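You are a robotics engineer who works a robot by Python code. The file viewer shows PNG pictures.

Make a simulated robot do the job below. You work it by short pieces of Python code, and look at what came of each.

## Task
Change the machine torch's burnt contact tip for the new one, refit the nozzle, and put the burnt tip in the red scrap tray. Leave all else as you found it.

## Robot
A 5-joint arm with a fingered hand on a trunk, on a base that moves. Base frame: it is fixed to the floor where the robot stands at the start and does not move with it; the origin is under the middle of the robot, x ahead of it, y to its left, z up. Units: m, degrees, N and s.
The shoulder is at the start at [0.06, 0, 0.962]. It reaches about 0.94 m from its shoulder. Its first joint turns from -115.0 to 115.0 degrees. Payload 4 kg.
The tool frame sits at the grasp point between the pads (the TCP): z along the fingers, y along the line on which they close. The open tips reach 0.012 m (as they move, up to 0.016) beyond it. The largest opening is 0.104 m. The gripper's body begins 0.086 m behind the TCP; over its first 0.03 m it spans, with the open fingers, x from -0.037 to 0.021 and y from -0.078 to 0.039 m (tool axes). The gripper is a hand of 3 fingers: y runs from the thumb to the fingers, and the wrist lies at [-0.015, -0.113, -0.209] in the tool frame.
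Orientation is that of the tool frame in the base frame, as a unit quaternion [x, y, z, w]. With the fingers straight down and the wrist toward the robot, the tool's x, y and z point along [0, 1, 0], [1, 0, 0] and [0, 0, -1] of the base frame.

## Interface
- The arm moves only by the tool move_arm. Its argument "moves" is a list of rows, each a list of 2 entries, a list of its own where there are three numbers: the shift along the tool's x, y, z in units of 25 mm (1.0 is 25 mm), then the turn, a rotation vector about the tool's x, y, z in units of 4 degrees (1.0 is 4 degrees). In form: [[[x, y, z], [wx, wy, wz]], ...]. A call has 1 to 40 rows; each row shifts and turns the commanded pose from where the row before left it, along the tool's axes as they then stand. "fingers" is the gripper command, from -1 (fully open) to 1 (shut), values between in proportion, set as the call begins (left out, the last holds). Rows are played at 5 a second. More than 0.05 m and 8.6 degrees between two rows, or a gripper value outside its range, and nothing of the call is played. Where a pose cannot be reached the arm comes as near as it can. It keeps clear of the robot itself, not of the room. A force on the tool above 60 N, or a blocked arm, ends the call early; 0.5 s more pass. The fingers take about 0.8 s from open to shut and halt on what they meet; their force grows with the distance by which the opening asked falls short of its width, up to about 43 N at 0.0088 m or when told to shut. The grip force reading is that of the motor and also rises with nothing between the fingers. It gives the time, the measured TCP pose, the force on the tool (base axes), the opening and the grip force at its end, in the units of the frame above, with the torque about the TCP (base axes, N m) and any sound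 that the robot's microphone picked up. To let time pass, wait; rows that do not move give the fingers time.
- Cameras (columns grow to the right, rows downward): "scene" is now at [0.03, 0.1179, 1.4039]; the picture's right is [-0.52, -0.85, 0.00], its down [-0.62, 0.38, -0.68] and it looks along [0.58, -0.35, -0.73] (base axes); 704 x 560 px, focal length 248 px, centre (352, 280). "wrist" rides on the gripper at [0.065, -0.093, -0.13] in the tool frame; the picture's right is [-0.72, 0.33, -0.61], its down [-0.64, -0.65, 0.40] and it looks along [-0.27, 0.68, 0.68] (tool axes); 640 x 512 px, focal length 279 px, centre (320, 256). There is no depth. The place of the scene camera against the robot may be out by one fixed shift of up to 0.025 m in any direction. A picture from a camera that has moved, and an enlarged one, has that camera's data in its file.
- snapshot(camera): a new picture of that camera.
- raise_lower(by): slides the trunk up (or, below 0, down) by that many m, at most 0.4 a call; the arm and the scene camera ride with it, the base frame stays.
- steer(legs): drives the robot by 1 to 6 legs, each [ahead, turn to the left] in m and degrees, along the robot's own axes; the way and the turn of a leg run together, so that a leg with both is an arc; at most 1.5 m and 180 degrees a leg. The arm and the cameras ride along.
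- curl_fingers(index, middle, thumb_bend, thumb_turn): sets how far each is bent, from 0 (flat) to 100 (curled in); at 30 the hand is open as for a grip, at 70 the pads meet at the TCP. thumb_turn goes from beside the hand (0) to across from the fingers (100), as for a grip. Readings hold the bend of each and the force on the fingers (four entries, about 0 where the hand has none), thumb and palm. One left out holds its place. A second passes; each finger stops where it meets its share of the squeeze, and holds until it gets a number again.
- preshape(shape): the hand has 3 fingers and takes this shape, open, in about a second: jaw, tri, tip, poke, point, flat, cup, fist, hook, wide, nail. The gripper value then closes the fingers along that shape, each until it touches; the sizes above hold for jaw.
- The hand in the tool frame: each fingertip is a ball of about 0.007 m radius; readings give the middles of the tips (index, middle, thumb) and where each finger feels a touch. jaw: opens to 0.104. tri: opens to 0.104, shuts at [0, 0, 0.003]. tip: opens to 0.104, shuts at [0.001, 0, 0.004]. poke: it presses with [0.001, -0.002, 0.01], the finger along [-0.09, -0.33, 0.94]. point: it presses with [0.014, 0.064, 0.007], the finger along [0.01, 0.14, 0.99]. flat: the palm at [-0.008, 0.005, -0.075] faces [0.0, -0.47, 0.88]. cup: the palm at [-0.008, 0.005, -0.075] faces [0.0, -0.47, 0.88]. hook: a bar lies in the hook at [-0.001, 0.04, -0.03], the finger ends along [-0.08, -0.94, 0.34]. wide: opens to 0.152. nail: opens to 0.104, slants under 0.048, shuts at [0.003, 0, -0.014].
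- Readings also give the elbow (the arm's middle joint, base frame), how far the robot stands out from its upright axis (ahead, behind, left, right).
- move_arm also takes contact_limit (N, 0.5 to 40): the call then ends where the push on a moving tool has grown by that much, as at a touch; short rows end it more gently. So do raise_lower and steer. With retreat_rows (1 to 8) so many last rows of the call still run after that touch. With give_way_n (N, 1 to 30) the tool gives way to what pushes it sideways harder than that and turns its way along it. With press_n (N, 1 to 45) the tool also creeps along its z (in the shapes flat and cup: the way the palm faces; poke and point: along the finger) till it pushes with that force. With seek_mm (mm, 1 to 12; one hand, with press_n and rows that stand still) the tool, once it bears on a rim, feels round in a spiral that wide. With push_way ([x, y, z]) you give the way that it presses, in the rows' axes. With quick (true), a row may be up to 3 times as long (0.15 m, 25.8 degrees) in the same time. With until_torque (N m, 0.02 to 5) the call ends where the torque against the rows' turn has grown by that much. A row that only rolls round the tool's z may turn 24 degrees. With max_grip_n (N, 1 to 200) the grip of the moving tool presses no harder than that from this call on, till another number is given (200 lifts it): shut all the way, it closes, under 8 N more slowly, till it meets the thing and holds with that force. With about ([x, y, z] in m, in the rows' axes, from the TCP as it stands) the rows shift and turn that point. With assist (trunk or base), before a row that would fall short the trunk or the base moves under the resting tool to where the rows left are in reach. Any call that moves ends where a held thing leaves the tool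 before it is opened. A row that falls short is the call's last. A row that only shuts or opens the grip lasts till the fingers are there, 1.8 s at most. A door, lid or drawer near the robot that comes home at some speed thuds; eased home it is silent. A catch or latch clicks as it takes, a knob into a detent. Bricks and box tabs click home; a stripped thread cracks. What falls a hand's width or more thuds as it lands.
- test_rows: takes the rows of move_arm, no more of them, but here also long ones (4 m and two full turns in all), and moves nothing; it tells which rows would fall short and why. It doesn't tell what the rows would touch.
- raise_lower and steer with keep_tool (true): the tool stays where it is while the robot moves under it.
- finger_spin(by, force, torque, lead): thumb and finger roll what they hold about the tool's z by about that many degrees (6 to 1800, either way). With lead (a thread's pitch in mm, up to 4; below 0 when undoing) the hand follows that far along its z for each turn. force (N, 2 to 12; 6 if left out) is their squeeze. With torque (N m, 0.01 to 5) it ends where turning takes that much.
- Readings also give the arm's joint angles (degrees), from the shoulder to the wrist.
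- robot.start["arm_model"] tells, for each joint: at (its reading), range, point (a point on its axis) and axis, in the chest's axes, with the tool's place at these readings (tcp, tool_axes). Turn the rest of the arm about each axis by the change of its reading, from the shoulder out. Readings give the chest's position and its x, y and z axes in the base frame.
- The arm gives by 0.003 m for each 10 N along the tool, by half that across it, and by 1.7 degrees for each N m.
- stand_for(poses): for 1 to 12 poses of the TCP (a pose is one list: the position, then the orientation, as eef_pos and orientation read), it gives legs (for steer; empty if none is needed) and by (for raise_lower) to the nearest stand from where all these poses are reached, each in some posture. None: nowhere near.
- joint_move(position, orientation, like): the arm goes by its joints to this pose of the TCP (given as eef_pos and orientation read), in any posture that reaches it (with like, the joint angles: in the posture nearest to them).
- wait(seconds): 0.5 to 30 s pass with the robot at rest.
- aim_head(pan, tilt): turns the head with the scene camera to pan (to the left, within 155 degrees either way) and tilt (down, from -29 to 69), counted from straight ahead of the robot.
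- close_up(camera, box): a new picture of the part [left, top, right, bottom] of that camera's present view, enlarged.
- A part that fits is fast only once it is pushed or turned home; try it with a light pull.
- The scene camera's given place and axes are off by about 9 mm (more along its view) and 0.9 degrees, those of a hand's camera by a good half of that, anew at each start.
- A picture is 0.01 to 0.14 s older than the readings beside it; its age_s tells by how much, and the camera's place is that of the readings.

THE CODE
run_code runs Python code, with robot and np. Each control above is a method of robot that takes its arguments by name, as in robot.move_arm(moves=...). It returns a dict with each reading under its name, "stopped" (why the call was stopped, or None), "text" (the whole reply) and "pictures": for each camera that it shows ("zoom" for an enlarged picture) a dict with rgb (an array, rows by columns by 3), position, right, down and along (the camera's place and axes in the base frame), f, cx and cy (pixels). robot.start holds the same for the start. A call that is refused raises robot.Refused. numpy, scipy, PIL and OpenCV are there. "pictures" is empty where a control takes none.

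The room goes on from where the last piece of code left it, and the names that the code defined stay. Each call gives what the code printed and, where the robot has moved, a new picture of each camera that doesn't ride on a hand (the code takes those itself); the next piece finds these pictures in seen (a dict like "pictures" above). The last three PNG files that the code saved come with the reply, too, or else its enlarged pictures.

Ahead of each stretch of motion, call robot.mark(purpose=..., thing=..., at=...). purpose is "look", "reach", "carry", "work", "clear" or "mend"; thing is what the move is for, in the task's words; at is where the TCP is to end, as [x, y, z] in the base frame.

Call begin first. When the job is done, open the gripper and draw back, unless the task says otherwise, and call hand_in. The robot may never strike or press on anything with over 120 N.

Request:
begin()

```text
The code runs in /workdir/runs/start0.
clock: 0.0
eef_pos: [0.5843, -0.3392, 1.2028]
orientation: [0.884, 0.467, 0.0, 0.0]
wrist_force: [0.9, 0.2, 0.3]
ft_torque: [0.01, 0.01, 0.0]
opening: 0.1038
grip_force: 0.1
shape: jaw
bend: [30.0, 30.0, 30.0, 97.0]
finger forces: [0.0, 0.0, 0.1, 0.0, 0.0, 0.0]
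fingertips: [[0.0052, 0.0579, 0.0033], [-0.0109, 0.0588, 0.0042], [0.0005, -0.0584, 0.002]]
joint angles: [34.3, 28.9, 0.0, 38.4, 0.0, 75.7, 0.1]
elbow: [0.2235, -0.11, 1.2412]
trunk travel left (down, up): [-0.475, 0.515]
robot x, y, heading: [0.0019, 0.0005, -0.2]
stands out: [0.646, 0.286, 0.326, 0.398]
chest position: [0.0003, -0.0003, 0.9616]
chest axes: [[1.0, 0.0, 0.0], [0.0, 1.0, 0.0], [0.0, 0.0, 1.0]]
head pan, tilt: [-31.4, 47.0]
at 0 s; pictures: scene
```

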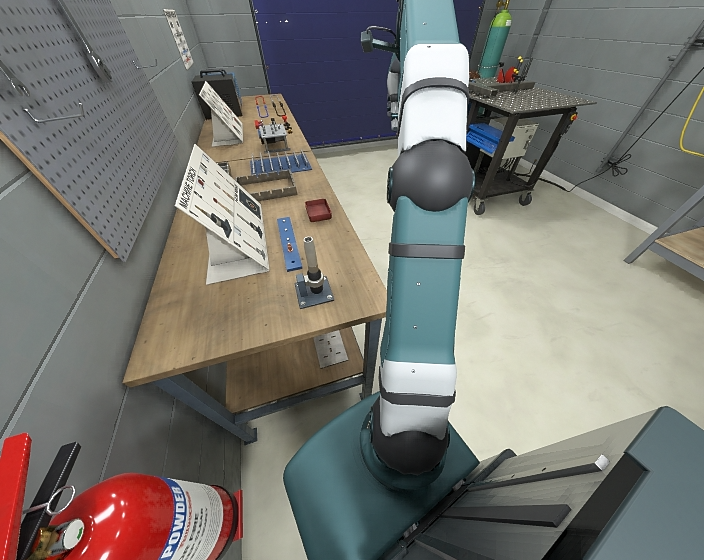

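```python
print(robot.start.keys())
print(robot.start['arm_model'])
for k,v in robot.start['pictures'].items():
    print(k,{a:b for a,b in v.items() if a!='rgb'})
from PIL import Image
def save(p,name):
    Image.fromarray(np.asarray(p['rgb']).astype('uint8')).save(name)
r=robot.close_up(camera='scene',box=[165,130,285,290]); save(r['pictures']['zoom'],'a.png'); print(r['text'])
r=robot.close_up(camera='scene',box=[255,190,355,320]); save(r['pictures']['zoom'],'b.png')
r=robot.snapshot(camera='wrist'); save(r['pictures']['wrist'],'c.png')
print({a:b for a,b in r['pictures']['wrist'].items() if a!='rgb'})
```

```text
dict_keys(['stopped', 'text', 'clock', 'eef_pos', 'orientation', 'wrist_force', 'ft_torque', 'opening', 'grip_force', 'shape', 'bend', 'finger forces', 'fingertips', 'joint angles', 'elbow', 'trunk travel left (down, up)', 'robot x, y, heading', 'stands out', 'chest position', 'chest axes', 'head pan, tilt', 'pictures', 'arm_model'])
{'at': [34.27, 28.94, 0.0, 38.39, 0.0, 75.66, 0.09], 'range': [[-112.0, 112.0], [-18.0, 155.0], [0.0, 0.0], [2.0, 147.0], [0.0, 0.0], [-115.0, 115.0], [-172.0, 172.0]], 'point': [[0.06, 0.0, -0.0999], [0.06, 0.0, 0.0001], [0.1007, -0.0277, 0.0892], [0.2227, -0.1109, 0.279], [0.2973, -0.1618, 0.3572], [0.4812, -0.2871, 0.4501], [0.516, -0.3108, 0.3942]], 'axis': [[0.0, 0.0, -1.0], [0.5632, 0.8263, 0.0], [0.0, 0.0, 0.0], [0.5632, 0.8263, 0.0], [0.0, 0.0, 0.0], [0.5632, 0.8263, 0.0], [0.4974, -0.339, -0.7986]], 'slides': [False, False, False, False, False, False, False], 'tcp': [0.5835, -0.3385, 0.2409], 'tool_axes': [[0.5642, 0.8257, 0.0009], [0.8257, -0.5642, 0.0001], [0.0006, 0.0007, -1.0]]}
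scene {'position': array([0.03  , 0.1179, 1.4039]), 'right': array([-0.5207, -0.8537,  0.    ]), 'down': array([-0.6248,  0.3811, -0.6815]), 'along': array([ 0.5818, -0.3549, -0.7318]), 'f': 248.3, 'cx': 352.0, 'cy': 280.0, 'age_s': 0.036}
wrist {'position': array([ 0.5437, -0.2318,  1.3341]), 'right': array([-0.1361, -0.7782,  0.6131]), 'down': array([-0.8999, -0.1616, -0.4049]), 'along': array([ 0.4142, -0.6068, -0.6783]), 'f': 278.6, 'cx': 320.0, 'cy': 256.0, 'age_s': 0.037}
3.50 times; it has an f, cx and cy of its own
{'position': array([ 0.5437, -0.2318,  1.3341]), 'right': array([-0.1361, -0.7782,  0.6131]), 'down': array([-0.8999, -0.1616, -0.4049]), 'along': array([ 0.4142, -0.6068, -0.6783]), 'f': 278.6, 'cx': 320.0, 'cy': 256.0, 'age_s': 0.037}
at 0 s; pictures: a.png, b.png, c.png
```

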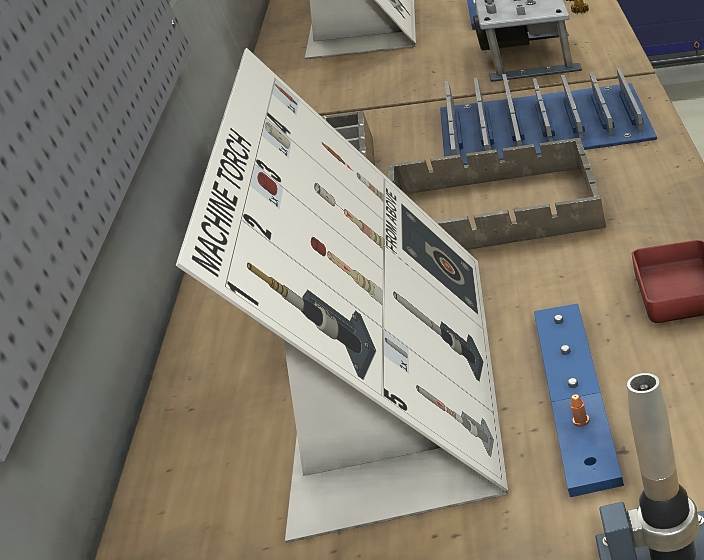

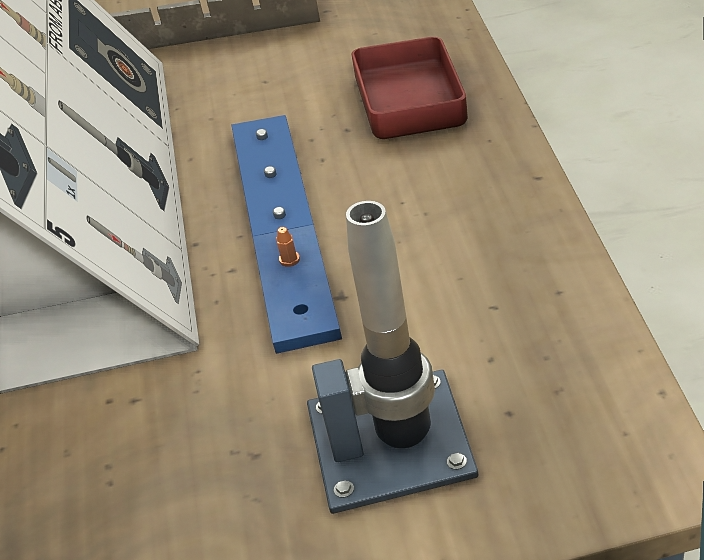

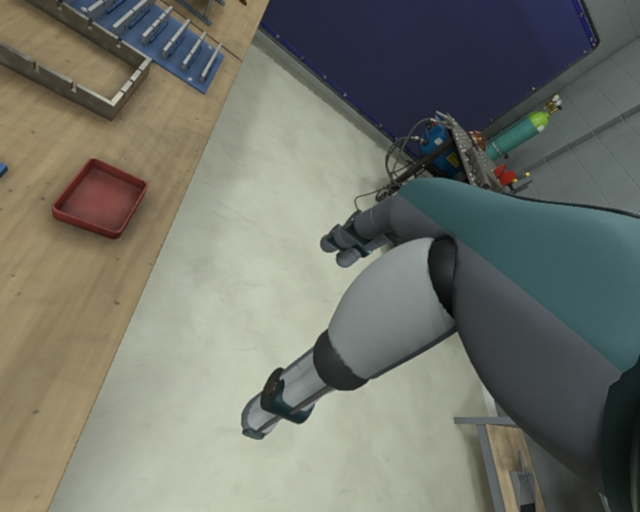

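```python
import cv2
def cu(cam,box):
    return robot.close_up(camera=cam,box=box)['pictures']['zoom']
def info(p): return {a:b for a,b in p.items() if a!='rgb'}
S0=robot.start['pictures']['scene']
def ray(p,u,v):
    d=np.array(p['along'])+np.array(p['right'])*(u-p['cx'])/p['f']+np.array(p['down'])*(v-p['cy'])/p['f']
    return np.array(p['position']),d/np.linalg.norm(d)
def proj(p,X):
    d=np.array(X)-np.array(p['position']); z=d@p['along']
    return np.array([p['cx']+p['f']*(d@p['right'])/z,p['cy']+p['f']*(d@p['down'])/z])
def onz(p,u,v,z):
    o,d=ray(p,u,v); return o+d*(z-o[2])/d[2]
za=cu('scene',[165,130,285,290]); print(info(za), za['rgb'].shape)
# card corners in za
c=np.array([[177,264],[246,48],[478,262],[507,492]],float)
# convert to scene px
def toscene(z,pts,S=S0):
    return np.array([[ (u-z['cx'])/z['f']*S['f']+S['cx'], (v-z['cy'])/z['f']*S['f']+S['cy']] for u,v in pts])
cs=toscene(za,c); print(cs)
W,H=1400,1000
Hm=cv2.getPerspectiveTransform(np.float32([[0,0],[W,0],[W,H],[0,H]]),np.float32(cs))
out=np.zeros((H,W,3),np.uint8)
for box in [[170,138,280,225],[170,190,280,277]]:
    z=cu('scene',box); print(info(z))
    s=z['f']/S0['f']
    A=np.array([[s,0,z['cx']-s*S0['cx']],[0,s,z['cy']-s*S0['cy']],[0,0,1]])
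    w=cv2.warpPerspective(z['rgb'],A@Hm,(W,H),flags=cv2.WARP_INVERSE_MAP|cv2.INTER_CUBIC)
    m=cv2.warpPerspective(np.ones(z['rgb'].shape[:2],np.uint8),A@Hm,(W,H),flags=cv2.WARP_INVERSE_MAP|cv2.INTER_NEAREST)
    m=cv2.erode(m,np.ones((7,7)))
    out[m>0]=w[m>0]
Image.fromarray(out).save('a.png')
save(cu('scene',[280,225,340,315]),'b.png')
save(cu('scene',[270,210,320,275]),'c.png')
```

```text
{'position': array([0.03  , 0.1179, 1.4039]), 'right': array([-0.5207, -0.8537,  0.    ]), 'down': array([-0.6248,  0.3811, -0.6815]), 'along': array([ 0.5818, -0.3549, -0.7318]), 'f': 869.1, 'cx': 796.5, 'cy': 525.0, 'age_s': 0.036} (560, 704, 3)
[[175.01018295 205.43286158]
 [194.72333448 143.72212634]
 [261.0052353  204.86146588]
 [269.2904729  270.571971  ]]
{'position': array([0.03  , 0.1179, 1.4039]), 'right': array([-0.5207, -0.8537,  0.    ]), 'down': array([-0.6248,  0.3811, -0.6815]), 'along': array([ 0.5818, -0.3549, -0.7318]), 'f': 1589.2, 'cx': 1164.8, 'cy': 910.4, 'age_s': 0.036}
{'position': array([0.03  , 0.1179, 1.4039]), 'right': array([-0.5207, -0.8537,  0.    ]), 'down': array([-0.6248,  0.3811, -0.6815]), 'along': array([ 0.5818, -0.3549, -0.7318]), 'f': 1589.2, 'cx': 1164.8, 'cy': 577.6, 'age_s': 0.036}
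at 0 s; pictures: a.png, b.png, c.png
```

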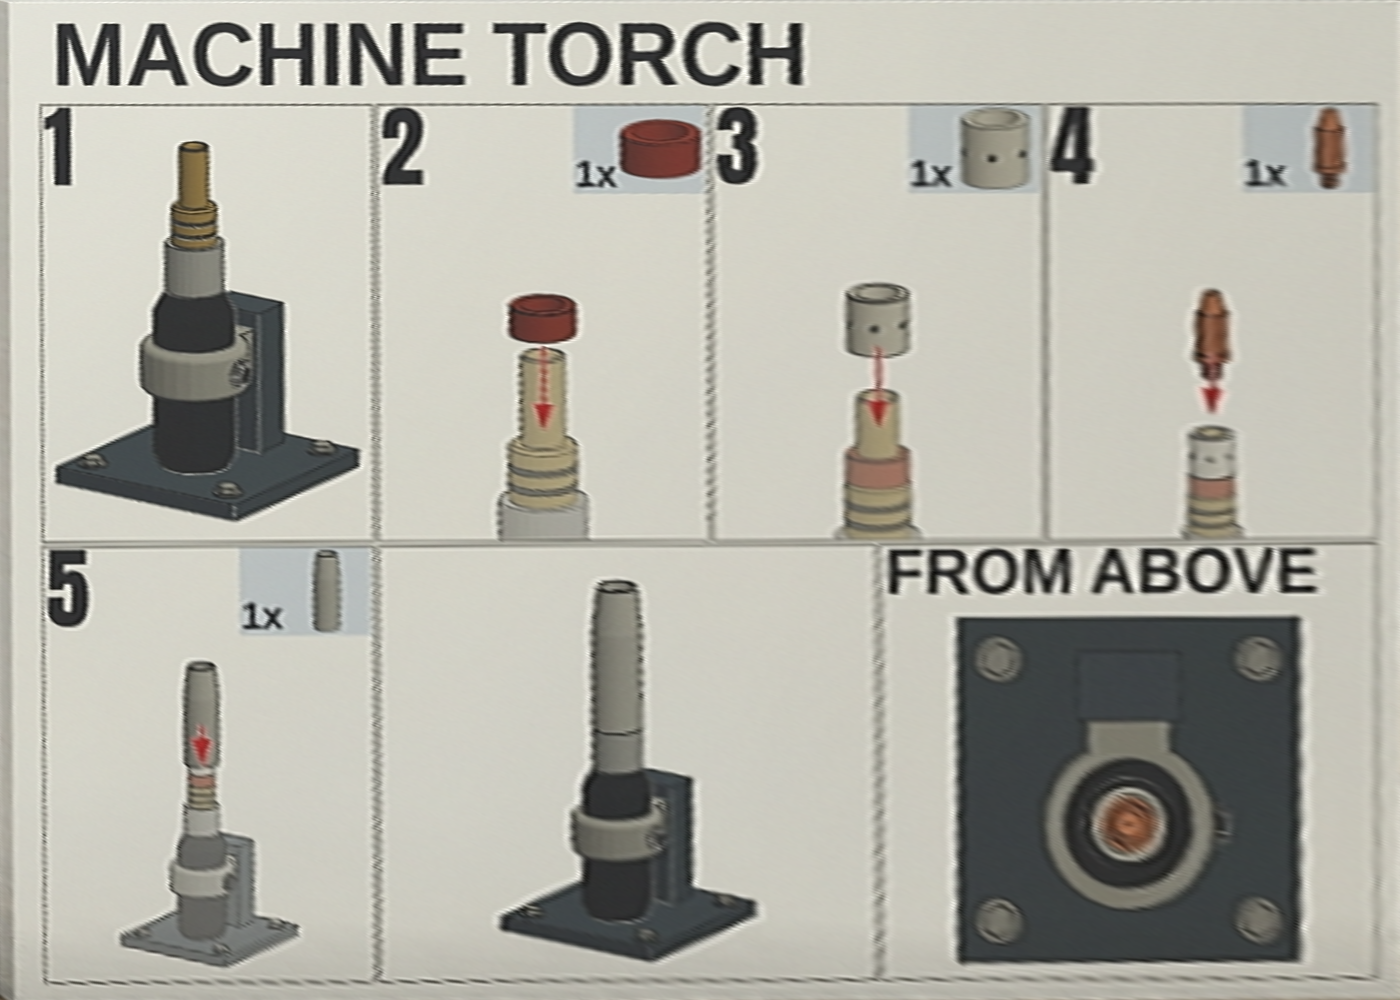

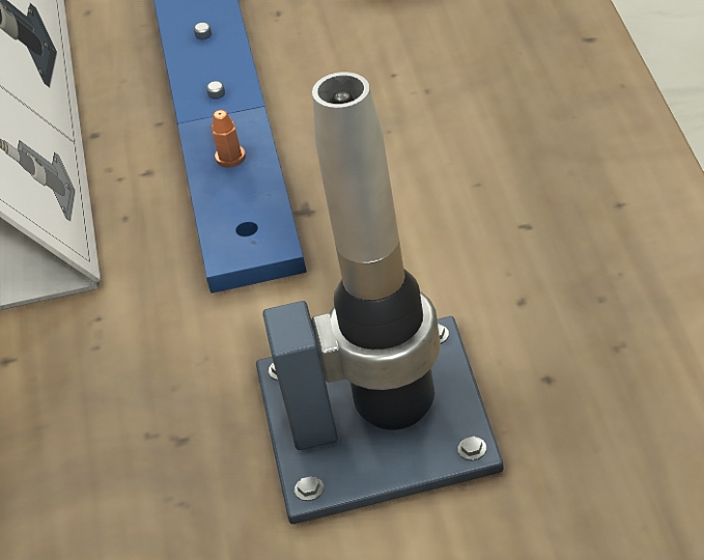

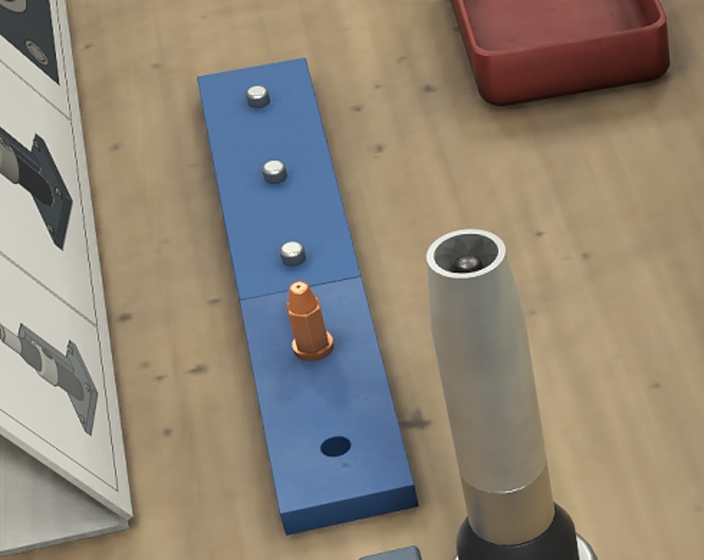

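```python
W0=robot.snapshot(camera='wrist')['pictures']['wrist']
zs=cu('scene',[295,190,345,230]); save(zs,'a.png'); print(info(zs))
zw=cu('wrist',[0,140,160,268]); save(zw,'b.png'); print(info(zw))
zw2=cu('wrist',[0,0,260,208]); save(zw2,'c.png'); print(info(zw2))
```

```text
{'position': array([0.03  , 0.1179, 1.4039]), 'right': array([-0.5207, -0.8537,  0.    ]), 'down': array([-0.6248,  0.3811, -0.6815]), 'along': array([ 0.5818, -0.3549, -0.7318]), 'f': 3476.5, 'cx': 800.0, 'cy': 1260.0, 'age_s': 0.036}
{'position': array([ 0.5437, -0.2318,  1.3341]), 'right': array([-0.1361, -0.7782,  0.6131]), 'down': array([-0.8999, -0.1616, -0.4049]), 'along': array([ 0.4142, -0.6068, -0.6783]), 'f': 1114.6, 'cx': 1280.0, 'cy': 464.0, 'age_s': 0.037}
{'position': array([ 0.5437, -0.2318,  1.3341]), 'right': array([-0.1361, -0.7782,  0.6131]), 'down': array([-0.8999, -0.1616, -0.4049]), 'along': array([ 0.4142, -0.6068, -0.6783]), 'f': 685.9, 'cx': 787.7, 'cy': 630.2, 'age_s': 0.037}
at 0 s; pictures: a.png, b.png, c.png
```

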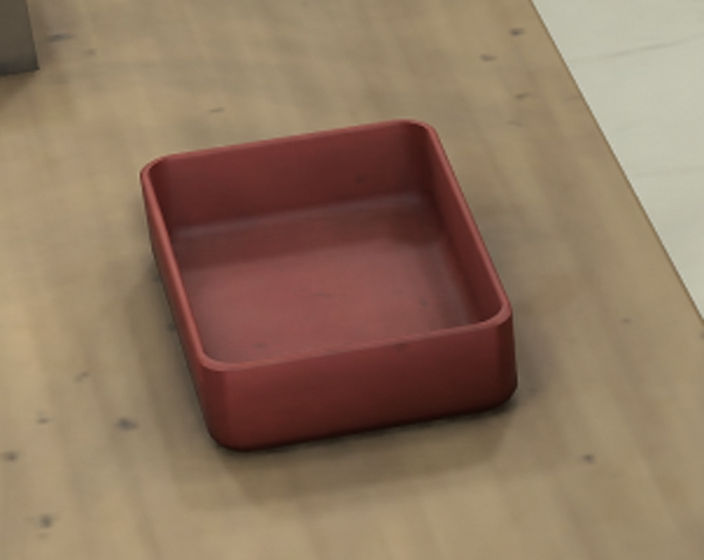

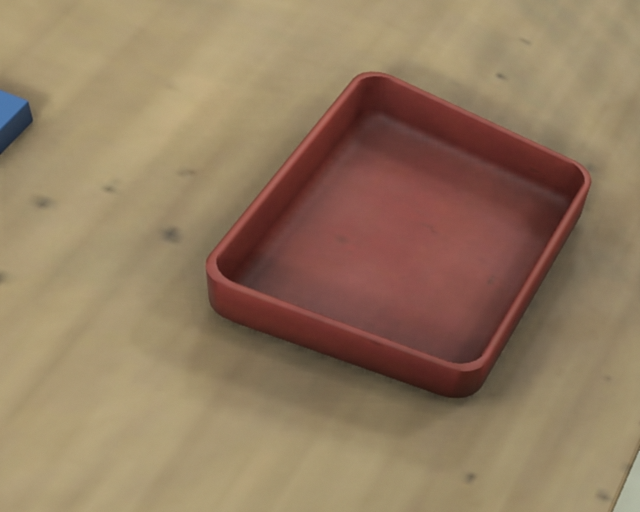

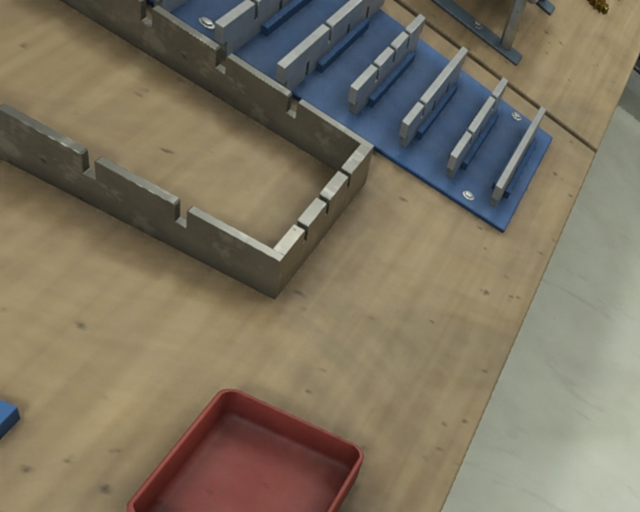

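```python
def tri(obs):
    A=np.zeros((3,3));b=np.zeros(3)
    rs=[ray(p,u,v) for p,u,v in obs]
    for o,d in rs:
        M=np.eye(3)-np.outer(d,d);A+=M;b+=M@o
    X=np.linalg.solve(A,b)
    return X,[round(float(np.linalg.norm(np.cross(X-o,d))),4) for o,d in rs]
np.set_printoptions(precision=4,suppress=True)
for a,b in [((125,424),(171,234)),((10,456),(42,202)),((588,458),(470,477)),((42,420),(109,188)),((207,364),(210,270)),((506,316),(474,368)),((422,123),(586,172)),((147,164),(368,74))]:
    print(tri([(zs,*a),(zw,*b)]))
zb=cu('scene',[280,225,340,315]); zc=cu('scene',[270,210,320,275])
print(info(zb),info(zc))
```

```text
(array([ 0.835 , -0.1527,  0.8558]), [0.0008, 0.0008])
(array([ 0.8379, -0.12  ,  0.8549]), [0.0003, 0.0003])
(array([ 0.7543, -0.2524,  0.8566]), [0.003, 0.003])
(array([ 0.8486, -0.134 ,  0.8557]), [0.0005, 0.0005])
(array([ 0.8068, -0.1689,  0.8848]), [0.0004, 0.0004])
(array([ 0.7849, -0.246 ,  0.8867]), [0.0024, 0.0024])
(array([ 0.8829, -0.2708,  0.8908]), [0.0027, 0.0027])
(array([ 0.9032, -0.1951,  0.8894]), [0.0005, 0.0005])
{'position': array([0.03  , 0.1179, 1.4039]), 'right': array([-0.5207, -0.8537,  0.    ]), 'down': array([-0.6248,  0.3811, -0.6815]), 'along': array([ 0.5818, -0.3549, -0.7318]), 'f': 1545.1, 'cx': 613.3, 'cy': 342.2, 'age_s': 0.036} {'position': array([0.03  , 0.1179, 1.4039]), 'right': array([-0.5207, -0.8537,  0.    ]), 'down': array([-0.6248,  0.3811, -0.6815]), 'along': array([ 0.5818, -0.3549, -0.7318]), 'f': 2139.4, 'cx': 843.1, 'cy': 603.1, 'age_s': 0.036}
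at 0 s; pictures: 014_zoom.png, 015_zoom.png
```

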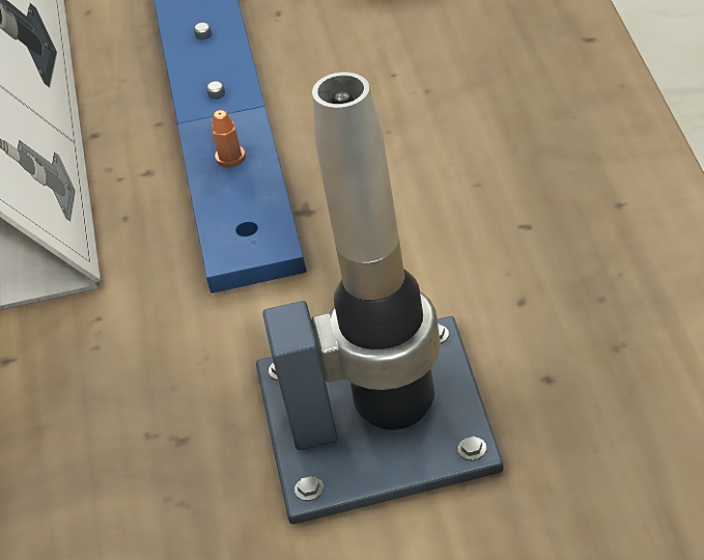

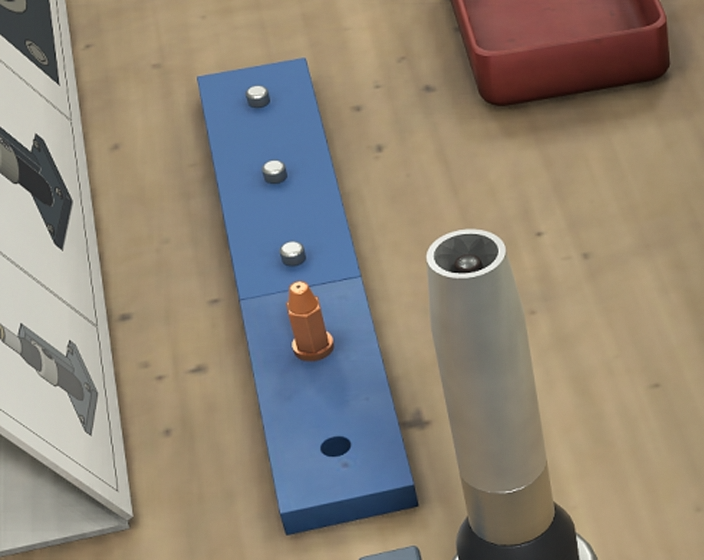

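```python
zt=0.856
print('plate bottom corners',onz(zb,291,523,zt),onz(zb,503,472,zt))
print('plate top corners',[onz(zb,u,v,zt+0.006) for u,v in [(289,516),(502,464),(454,316),(257,361)]])
print('bolts',[onz(zb,u,v,zt+0.01) for u,v in [(309,486),(472,446)]])
print('body base front',onz(zb,395,428,zt+0.006),onz(zb,393,396,zt+0.006))
print('rack bottom',onz(zc,286,535,zt),onz(zc,418,506,zt))
for h in (0.010,0.012):
  print('rack top',[onz(zc,u,v,zt+h) for u,v in [(281,514),(414,485),(305,58),(197,77)]])
print('hole',onz(zc,335.5,446,zt+0.012),'tip base',onz(zc,313,346,zt+0.014))
print('pegs',[onz(zc,u,v,zt+0.018) for u,v in [(292,249),(274,167),(257,92)]])
# nozzle top
for z in (1.0,1.02,1.04,1.06): print(z,onz(zb,341,89,z), onz(zb,369,245,z-0.075))
for z in (0.885,0.89,0.895,0.9): print(z,onz(zc,299,287,z))
print('bench corners',onz(S0,124,383,zt),onz(S0,386,313,zt),onz(S0,281,94,zt))
print('card',[onz(S0,u,v,zt) for u,v in [(269,270.5),(261,205),(206,284)]])
```

```text
plate bottom corners [0.4468 0.0286 0.856 ] [ 0.4234 -0.064   0.856 ]
plate top corners [array([0.4461, 0.0289, 0.862 ]), array([ 0.4233, -0.0638,  0.862 ]), array([ 0.5161, -0.0878,  0.862 ]), array([0.5383, 0.0056, 0.862 ])]
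bolts [array([0.4536, 0.0156, 0.866 ]), array([ 0.4364, -0.0559,  0.866 ])]
body base front [ 0.467  -0.0322  0.862 ] [ 0.4849 -0.0398  0.862 ]
rack bottom [0.5989 0.0062 0.856 ] [ 0.5879 -0.0405  0.856 ]
rack top [array([0.5994, 0.0059, 0.866 ]), array([ 0.5885, -0.0407,  0.866 ]), array([ 0.8703, -0.1108,  0.866 ]), array([ 0.8811, -0.064 ,  0.866 ])]
rack top [array([0.5973, 0.0063, 0.868 ]), array([ 0.5864, -0.0401,  0.868 ]), array([ 0.8672, -0.1099,  0.868 ]), array([ 0.8779, -0.0633,  0.868 ])]
hole [ 0.6205 -0.0239  0.868 ] tip base [ 0.6756 -0.0375  0.87  ]
pegs [array([ 0.7314, -0.0517,  0.874 ]), array([ 0.7876, -0.0658,  0.874 ]), array([ 0.8437, -0.0796,  0.874 ])]
1.0 [ 0.5354 -0.0559  1.    ] [ 0.519  -0.0516  0.925 ]
1.02 [ 0.5104 -0.0473  1.02  ] [ 0.4986 -0.0446  0.945 ]
1.04 [ 0.4853 -0.0387  1.04  ] [ 0.4781 -0.0375  0.965 ]
1.06 [ 0.4603 -0.0301  1.06  ] [ 0.4577 -0.0304  0.985 ]
0.885 [ 0.6931 -0.0417  0.885 ]
0.89 [ 0.6868 -0.0401  0.89  ]
0.895 [ 0.6804 -0.0386  0.895 ]
0.9 [ 0.674  -0.0371  0.9   ]
bench corners [0.4625 0.435  0.856 ] [ 0.3148 -0.1627  0.856 ] [ 2.9979 -0.8632  0.856 ]
card [array([0.6354, 0.0526, 0.856 ]), array([ 1.0315, -0.0458,  0.856 ]), array([0.6776, 0.2309, 0.856 ])]
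at 0 s; pictures: none, as the robot has not moved
```

```python
from scipy.spatial.transform import Rotation as Rot
SH=np.array([0.0603,-0.0003])
def Rdown(p):
    dx,dy=p[0]-SH[0],p[1]-SH[1]; r=np.hypot(dx,dy)
    a=np.arctan2(dy,dx)-np.arcsin(0.015/r)
    y=np.array([np.cos(a),np.sin(a),0]); z=np.array([0,0,-1.]); x=np.cross(y,z)
    return np.column_stack([x,y,z])
last=robot.start
def Rof(r): return Rot.from_quat(r['orientation']).as_matrix()
cmdP=np.array(last['eef_pos'],float); cmdR=Rof(last)
print(cmdP,cmdR,Rdown(cmdP), last['orientation'])
def rows_for(pts,P=None,R=None):
    P=cmdP.copy() if P is None else np.array(P); R=cmdR.copy() if R is None else R
    rows=[]
    for q in pts:
        q=np.array(q,float); Rn=Rdown(q)
        rows.append([list(map(float,R.T@(q-P)/0.025)),list(map(float,np.degrees(Rot.from_matrix(R.T@Rn).as_rotvec())/4))])
        P,R=q,Rn
    return rows,P,R
def path(wps,step=0.03,P=None,rnd=0.03,ease=True):
    P=cmdP if P is None else P
    W=[np.array(P,float)]+[np.array(w,float) for w in wps]
    pts=[W[0]]
    for i in range(1,len(W)-1):
        a,b,c=W[i-1],W[i],W[i+1]
        r=min(rnd,np.linalg.norm(b-a)*0.5,np.linalg.norm(c-b)*0.5)
        p0=b+(a-b)/np.linalg.norm(a-b)*r; p1=b+(c-b)/np.linalg.norm(c-b)*r
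        for t in np.linspace(0,1,12): pts.append((1-t)**2*p0+2*t*(1-t)*b+t*t*p1)
    pts.append(W[-1]); pts=np.array(pts)
    s=np.r_[0,np.cumsum(np.linalg.norm(np.diff(pts,axis=0),axis=1))]
    L=s[-1]; n=max(1,int(np.ceil(L/step)))
    if ease and n>=2:
        n+=2; w=np.ones(n); w[0]=w[-1]=0.35; 
        if n>=5: w[1]=w[-2]=0.75
    else: w=np.ones(n)
    t=np.cumsum(w)/w.sum()*L
    return [np.array([np.interp(k,s,pts[:,j]) for j in range(3)]) for k in t]
def show(r):
    print({k:r.get(k) for k in ['stopped','clock','eef_pos','orientation','wrist_force','ft_torque','opening','grip_force','finger forces','fingertips']})
def go(pts,extra=[],**kw):
    global cmdP,cmdR,last
    rows,P,R=rows_for(pts)
    r=robot.move_arm(moves=rows+extra,**kw); last=r
    if r['stopped']: cmdP=np.array(r['eef_pos'],float); cmdR=Rof(r)
    else: cmdP,cmdR=P,R
    print(r['text']); print('cmd',cmdP,'tilt',np.degrees(Rot.from_matrix(Rdown(r['eef_pos']).T@Rof(r)).as_rotvec()))
    return r
def camat(P):
    R=Rdown(P); R0=Rof(robot.start); P0=np.array(robot.start['eef_pos'])
    T=R@R0.T
    return dict(position=P+T@(W0['position']-P0),right=T@W0['right'],down=T@W0['down'],along=T@W0['along'],f=W0['f'],cx=320,cy=256)
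for P in [(0.53,-0.16,1.15),(0.52,-0.135,1.135),(0.51,-0.11,1.12),(0.485,-0.039,1.08)]:
    c=camat(np.array(P)); print(P,c['position'],[proj(c,X).round() for X in [(0.485,-0.039,1.04),(0.485,-0.039,0.86),(0.676,-0.0375,0.89),(0.7876,-0.0658,0.874),(0.84,-0.22,0.88)]])
rows,_,_=rows_for(path([(0.515,-0.125,1.13),(0.485,-0.039,1.08),(0.485,-0.039,1.0)]))
print(robot.test_rows(moves=rows)['text'])
rows,_,_=rows_for([(0.485,-0.039,1.12),(0.7876,-0.0658,1.0),(0.7876,-0.0658,0.9),(0.84,-0.22,0.9),(0.676,-0.0375,0.885)])
print(robot.test_rows(moves=rows)['text'])
```

```text
[ 0.5843 -0.3392  1.2028] [[ 0.5636  0.826   0.    ]
 [ 0.826  -0.5636  0.    ]
 [ 0.      0.     -1.    ]] [[ 0.5631  0.8264  0.    ]
 [ 0.8264 -0.5631  0.    ]
 [ 0.      0.     -1.    ]] [0.884, 0.467, 0.0, 0.0]
(0.53, -0.16, 1.15) [ 0.465  -0.0654  1.2813] [array([ 31., 379.]), array([ 47., 397.]), array([130., 235.]), array([177., 192.]), array([268., 209.])]
(0.52, -0.135, 1.135) [ 0.4511 -0.0432  1.2663] [array([ 93., 357.]), array([ 83., 384.]), array([162., 231.]), array([205., 192.]), array([288., 211.])]
(0.51, -0.11, 1.12) [ 0.437  -0.0213  1.2513] [array([149., 341.]), array([116., 374.]), array([192., 229.]), array([231., 193.]), array([309., 215.])]
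(0.485, -0.039, 1.08) [0.4    0.0381 1.2113] [array([282., 327.]), array([201., 363.]), array([270., 237.]), array([299., 208.]), array([364., 236.])]
every row is in reach
fingertips at the last pose, as now bent (base frame): [[0.543, -0.039, 0.997], [0.542, -0.056, 0.996], [0.426, -0.031, 0.998]]
would fall short: row 4 (row 4: the arm is stretched; short by 0.024 m and 1.0 degrees; another posture of the arm reaches the last pose; with assist the robot looks for a place from which the rows are in reach)
fingertips at the last pose, as now bent (base frame): [[0.734, -0.036, 0.882], [0.734, -0.053, 0.881], [0.617, -0.032, 0.883]]
at 0 s; pictures: scene
```

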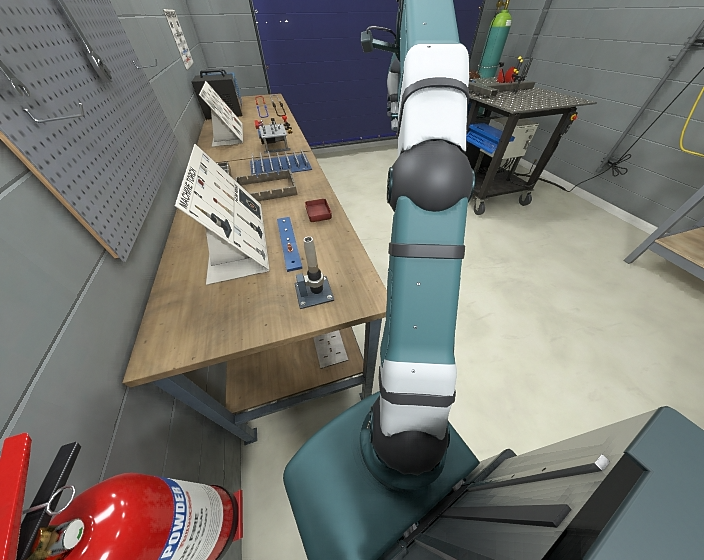

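```python
robot.mark(purpose='reach',thing='nozzle',at=[0.485,-0.039,1.005])
def fing(w): return float(np.clip(1-2*w/0.104,-1,1))
r=go(path([(0.52,-0.135,1.135)],step=0.035),fingers=fing(0.06))
W1=robot.snapshot(camera='wrist')['pictures']['wrist']; R1=r
save(W1,'a.png'); print(info(W1))
z1a=cu('wrist',[30,310,160,414]); save(z1a,'b.png')
z1b=cu('wrist',[110,160,270,288]); save(z1b,'c.png')
```

```text
clock: 2.3
eef_pos: [0.5194, -0.1344, 1.1341]
orientation: [0.809, 0.587, 0.0, 0.001]
wrist_force: [-0.7, -0.1, -0.2]
ft_torque: [-0.02, 0.0, -0.02]
opening: 0.0589
grip_force: 0.0
shape: jaw
bend: [47.0, 47.0, 48.0, 100.0]
finger forces: [0.0, 0.1, 0.0, 0.0, 0.0, 0.0]
fingertips: [[0.0061, 0.0371, 0.0039], [-0.0112, 0.0367, 0.0036], [0.0001, -0.0379, 0.0029]]
joint angles: [18.2, -4.7, 0.0, 94.2, 0.0, 53.4, -0.2]
elbow: [0.0691, -0.0027, 1.3011]
joints allow a turn about the tool's z of: [0.0, 0.0]
trunk travel left (down, up): [-0.475, 0.515]
robot x, y, heading: [0.0019, 0.0005, -0.2]
stands out: [0.584, 0.286, 0.326, 0.326]
chest position: [0.0003, -0.0003, 0.9616]
chest axes: [[1.0, 0.0, 0.0], [0.0, 1.0, 0.0], [0.0, 0.0, 1.0]]
head pan, tilt: [-31.4, 47.0]
cmd [ 0.52  -0.135  1.135] tilt [-0.0928 -0.0673 -0.0083]
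{'position': array([ 0.4506, -0.0435,  1.2655]), 'right': array([ 0.0877, -0.7827,  0.6162]), 'down': array([-0.8195, -0.4084, -0.4021]), 'along': array([ 0.5663, -0.4697, -0.6773]), 'f': 278.6, 'cx': 320.0, 'cy': 256.0, 'age_s': 0.039}
at 2 s; pictures: scene, a.png, b.png, c.png
```

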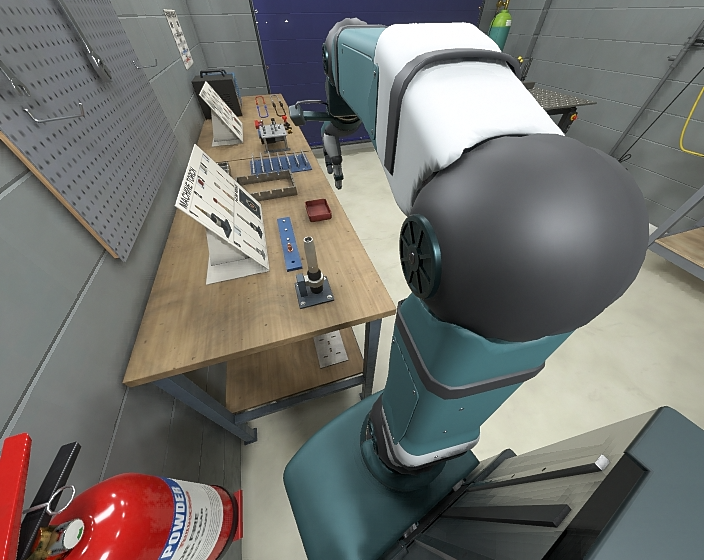

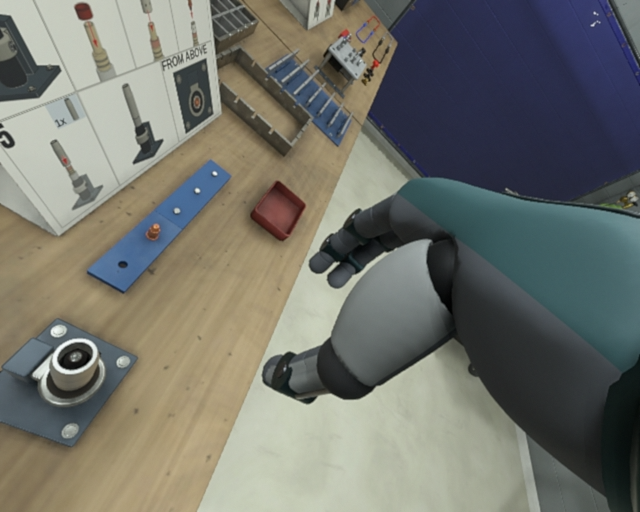

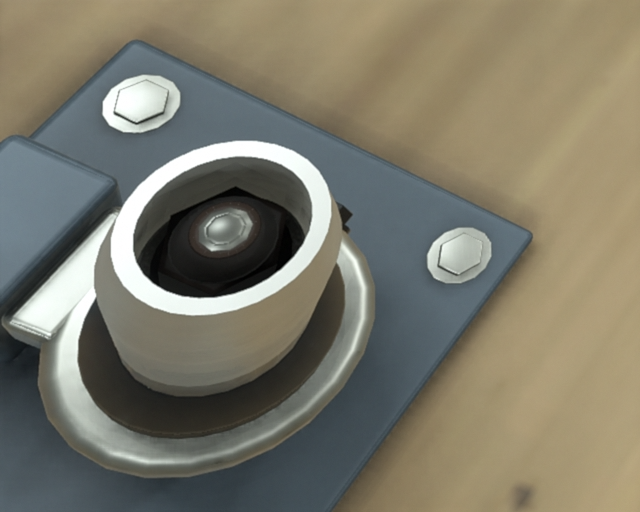

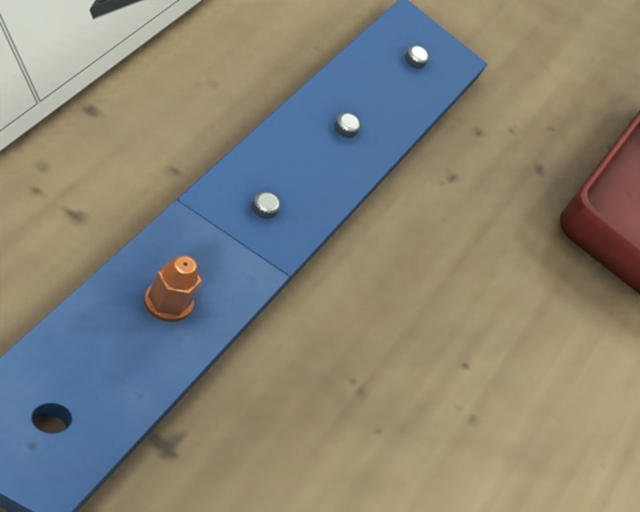

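```python
for n,o in dict(nozzle=[(zc,466.5,253),(z1a,221,228)],burnt=[(zc,468,263),(z1a,226,229)],newtip=[(zc,299,287),(z1b,185,264)],hole=[(zc,335.5,446),(z1b,52,418)],
  peg1=[(zc,292,249),(z1b,267,202)],peg2=[(zc,274,167),(z1b,348,122)],peg3=[(zc,257,92),(z1b,418,54)],
  plate=[(zb,454,316),(z1a,533,234)],stain=[(zc,417,421),(z1b,168,444)],stainA=[(zs,125,424),(zw,171,234),(z1b,539,169)],stainA2=[(zw,171,234),(z1b,539,169)],stainB=[(zw,42,202),(z1b,478,131)]).items():
    print(n,tri(o))
z1f=cu('wrist',[250,230,390,342]); save(z1f,'a.png')
z1t=cu('wrist',[230,320,370,432]); save(z1t,'b.png')
R=Rof(R1);P=np.array(R1['eef_pos'])
for i,t in enumerate(R1['fingertips']):
    X=P+R@np.array(t); print(proj(z1f,X),proj(z1t,X),proj(S0,X), 0.007*z1f['f']/np.linalg.norm(X-W1['position']))
z1s=cu('scene',[310,150,370,198]); save(z1s,'c.png')
for t in R1['fingertips']: print(proj(z1s,P+R@np.array(t)))
```

```text
nozzle (array([ 0.4809, -0.0344,  1.0445]), [0.0028, 0.0028])
burnt (array([ 0.4815, -0.0346,  1.0406]), [0.0027, 0.0027])
newtip (array([ 0.6659, -0.0331,  0.9077]), [0.0022, 0.0022])
hole (array([ 0.6166, -0.0207,  0.8729]), [0.0023, 0.0023])
peg1 (array([ 0.7161, -0.0457,  0.8871]), [0.0023, 0.0023])
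peg2 (array([ 0.7631, -0.0577,  0.8927]), [0.0023, 0.0023])
peg3 (array([ 0.8094, -0.0694,  0.8977]), [0.002, 0.002])
plate (array([ 0.5182, -0.0835,  0.8615]), [0.0047, 0.0047])
stain (array([ 0.6257, -0.0539,  0.8623]), [0.0034, 0.0034])
stainA (array([ 0.8361, -0.149 ,  0.8508]), [0.0059, 0.0033, 0.0088])
stainA2 (array([ 0.8549, -0.1469,  0.8238]), [0.0003, 0.0003])
stainB (array([ 0.8573, -0.1125,  0.8238]), [0.0, 0.0])
[330.186  164.1709] [ 421.586  -247.3291] [329.6203 180.0301] 45.234939762239414
[408.9147 234.4374] [ 500.3147 -177.0626] [336.703  179.2214] 44.03364266244381
[163.353  634.8842] [254.753  223.3842] [338.0573 194.4617] 55.971448615551374
[231.3083 350.2866]
[313.9416 340.8591]
[329.7811 518.652 ]
at 2 s; pictures: a.png, b.png, c.png
```

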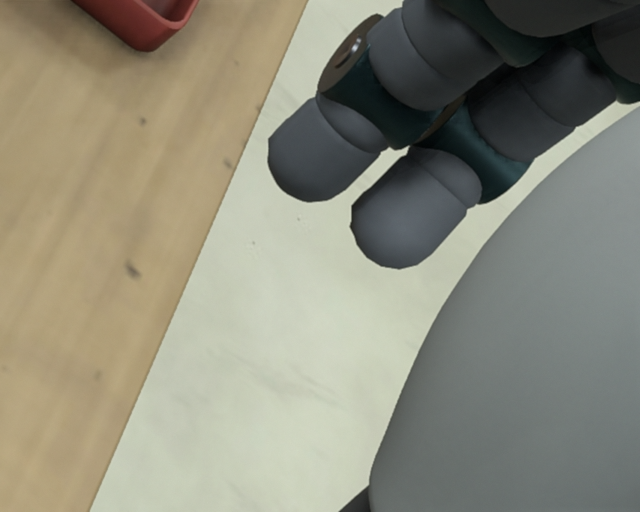

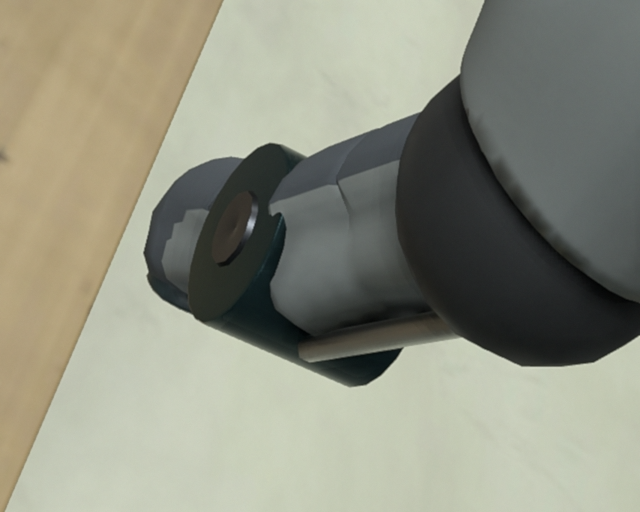

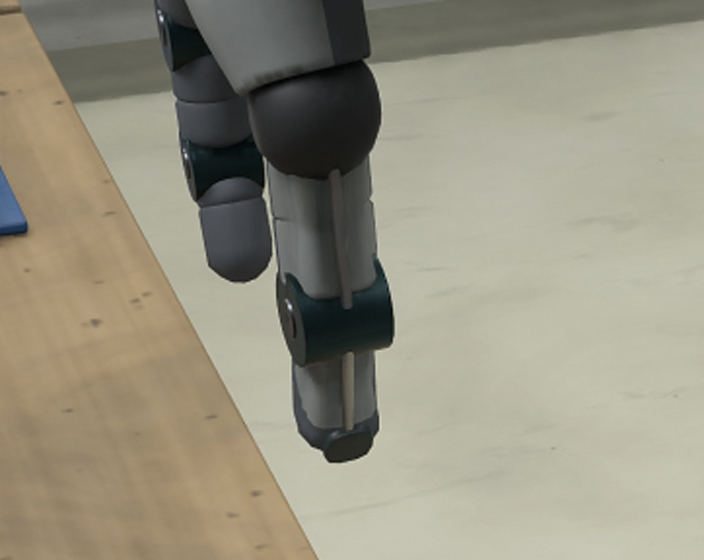

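```python
def mosaic(cam,box,k):
    base=robot.snapshot(camera=cam)['pictures'][cam]
    Hh,Ww=base['rgb'].shape[:2]
    tw,th=Ww/k,Hh/k
    l,t,r_,b=box
    out=np.zeros((int((b-t)*k),int((r_-l)*k),3),np.uint8)
    M=dict(info(base)); M['f']=base['f']*k; M['cx']=(base['cx']-l)*k; M['cy']=(base['cy']-t)*k
    ys=np.arange(t,b,th); xs=np.arange(l,r_,tw)
    for y in ys:
        for x in xs:
            x0=min(x,Ww-tw); y0=min(y,Hh-th)
            z=cu(cam,[float(x0),float(y0),float(x0+tw),float(y0+th)])
            s=M['f']/z['f']
            A=np.array([[s,0,M['cx']-s*z['cx']],[0,s,M['cy']-s*z['cy']]])
            w=cv2.warpAffine(z['rgb'],A,out.shape[1::-1],flags=cv2.INTER_LINEAR,borderMode=cv2.BORDER_REPLICATE)
            m=cv2.warpAffine(np.ones(z['rgb'].shape[:2],np.uint8),A,out.shape[1::-1],flags=cv2.INTER_NEAREST)
            out[m>0]=w[m>0]
    M['rgb']=out; return M
M1=mosaic('wrist',[0,128,320,512],4)
MS=mosaic('scene',[176,140,352+176/2,420],4)
def ortho(p,z,xr=(0.3,1.1),yr=(-0.36,0.2),res=0.0007):
    xs=np.arange(xr[1],xr[0],-res); ys=np.arange(yr[1],yr[0],-res)
    X,Y=np.meshgrid(xs,ys,indexing='ij')
    D=np.stack([X,Y,np.full_like(X,z)],-1)-p['position']
    zz=D@p['along']; u=p['cx']+p['f']*(D@p['right'])/zz; v=p['cy']+p['f']*(D@p['down'])/zz
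    u[zz<0.01]=-9
    return cv2.remap(p['rgb'],(u-0.5).astype('f4'),(v-0.5).astype('f4'),cv2.INTER_LINEAR),u,v
oS=ortho(MS,0.852); o1=ortho(M1,0.826); o0=ortho(W0,0.826)
Image.fromarray(np.hstack([oS[0],o1[0]])).save('a.png'); save(M1,'b.png')
```

```text
at 2 s; pictures: a.png, b.png
```

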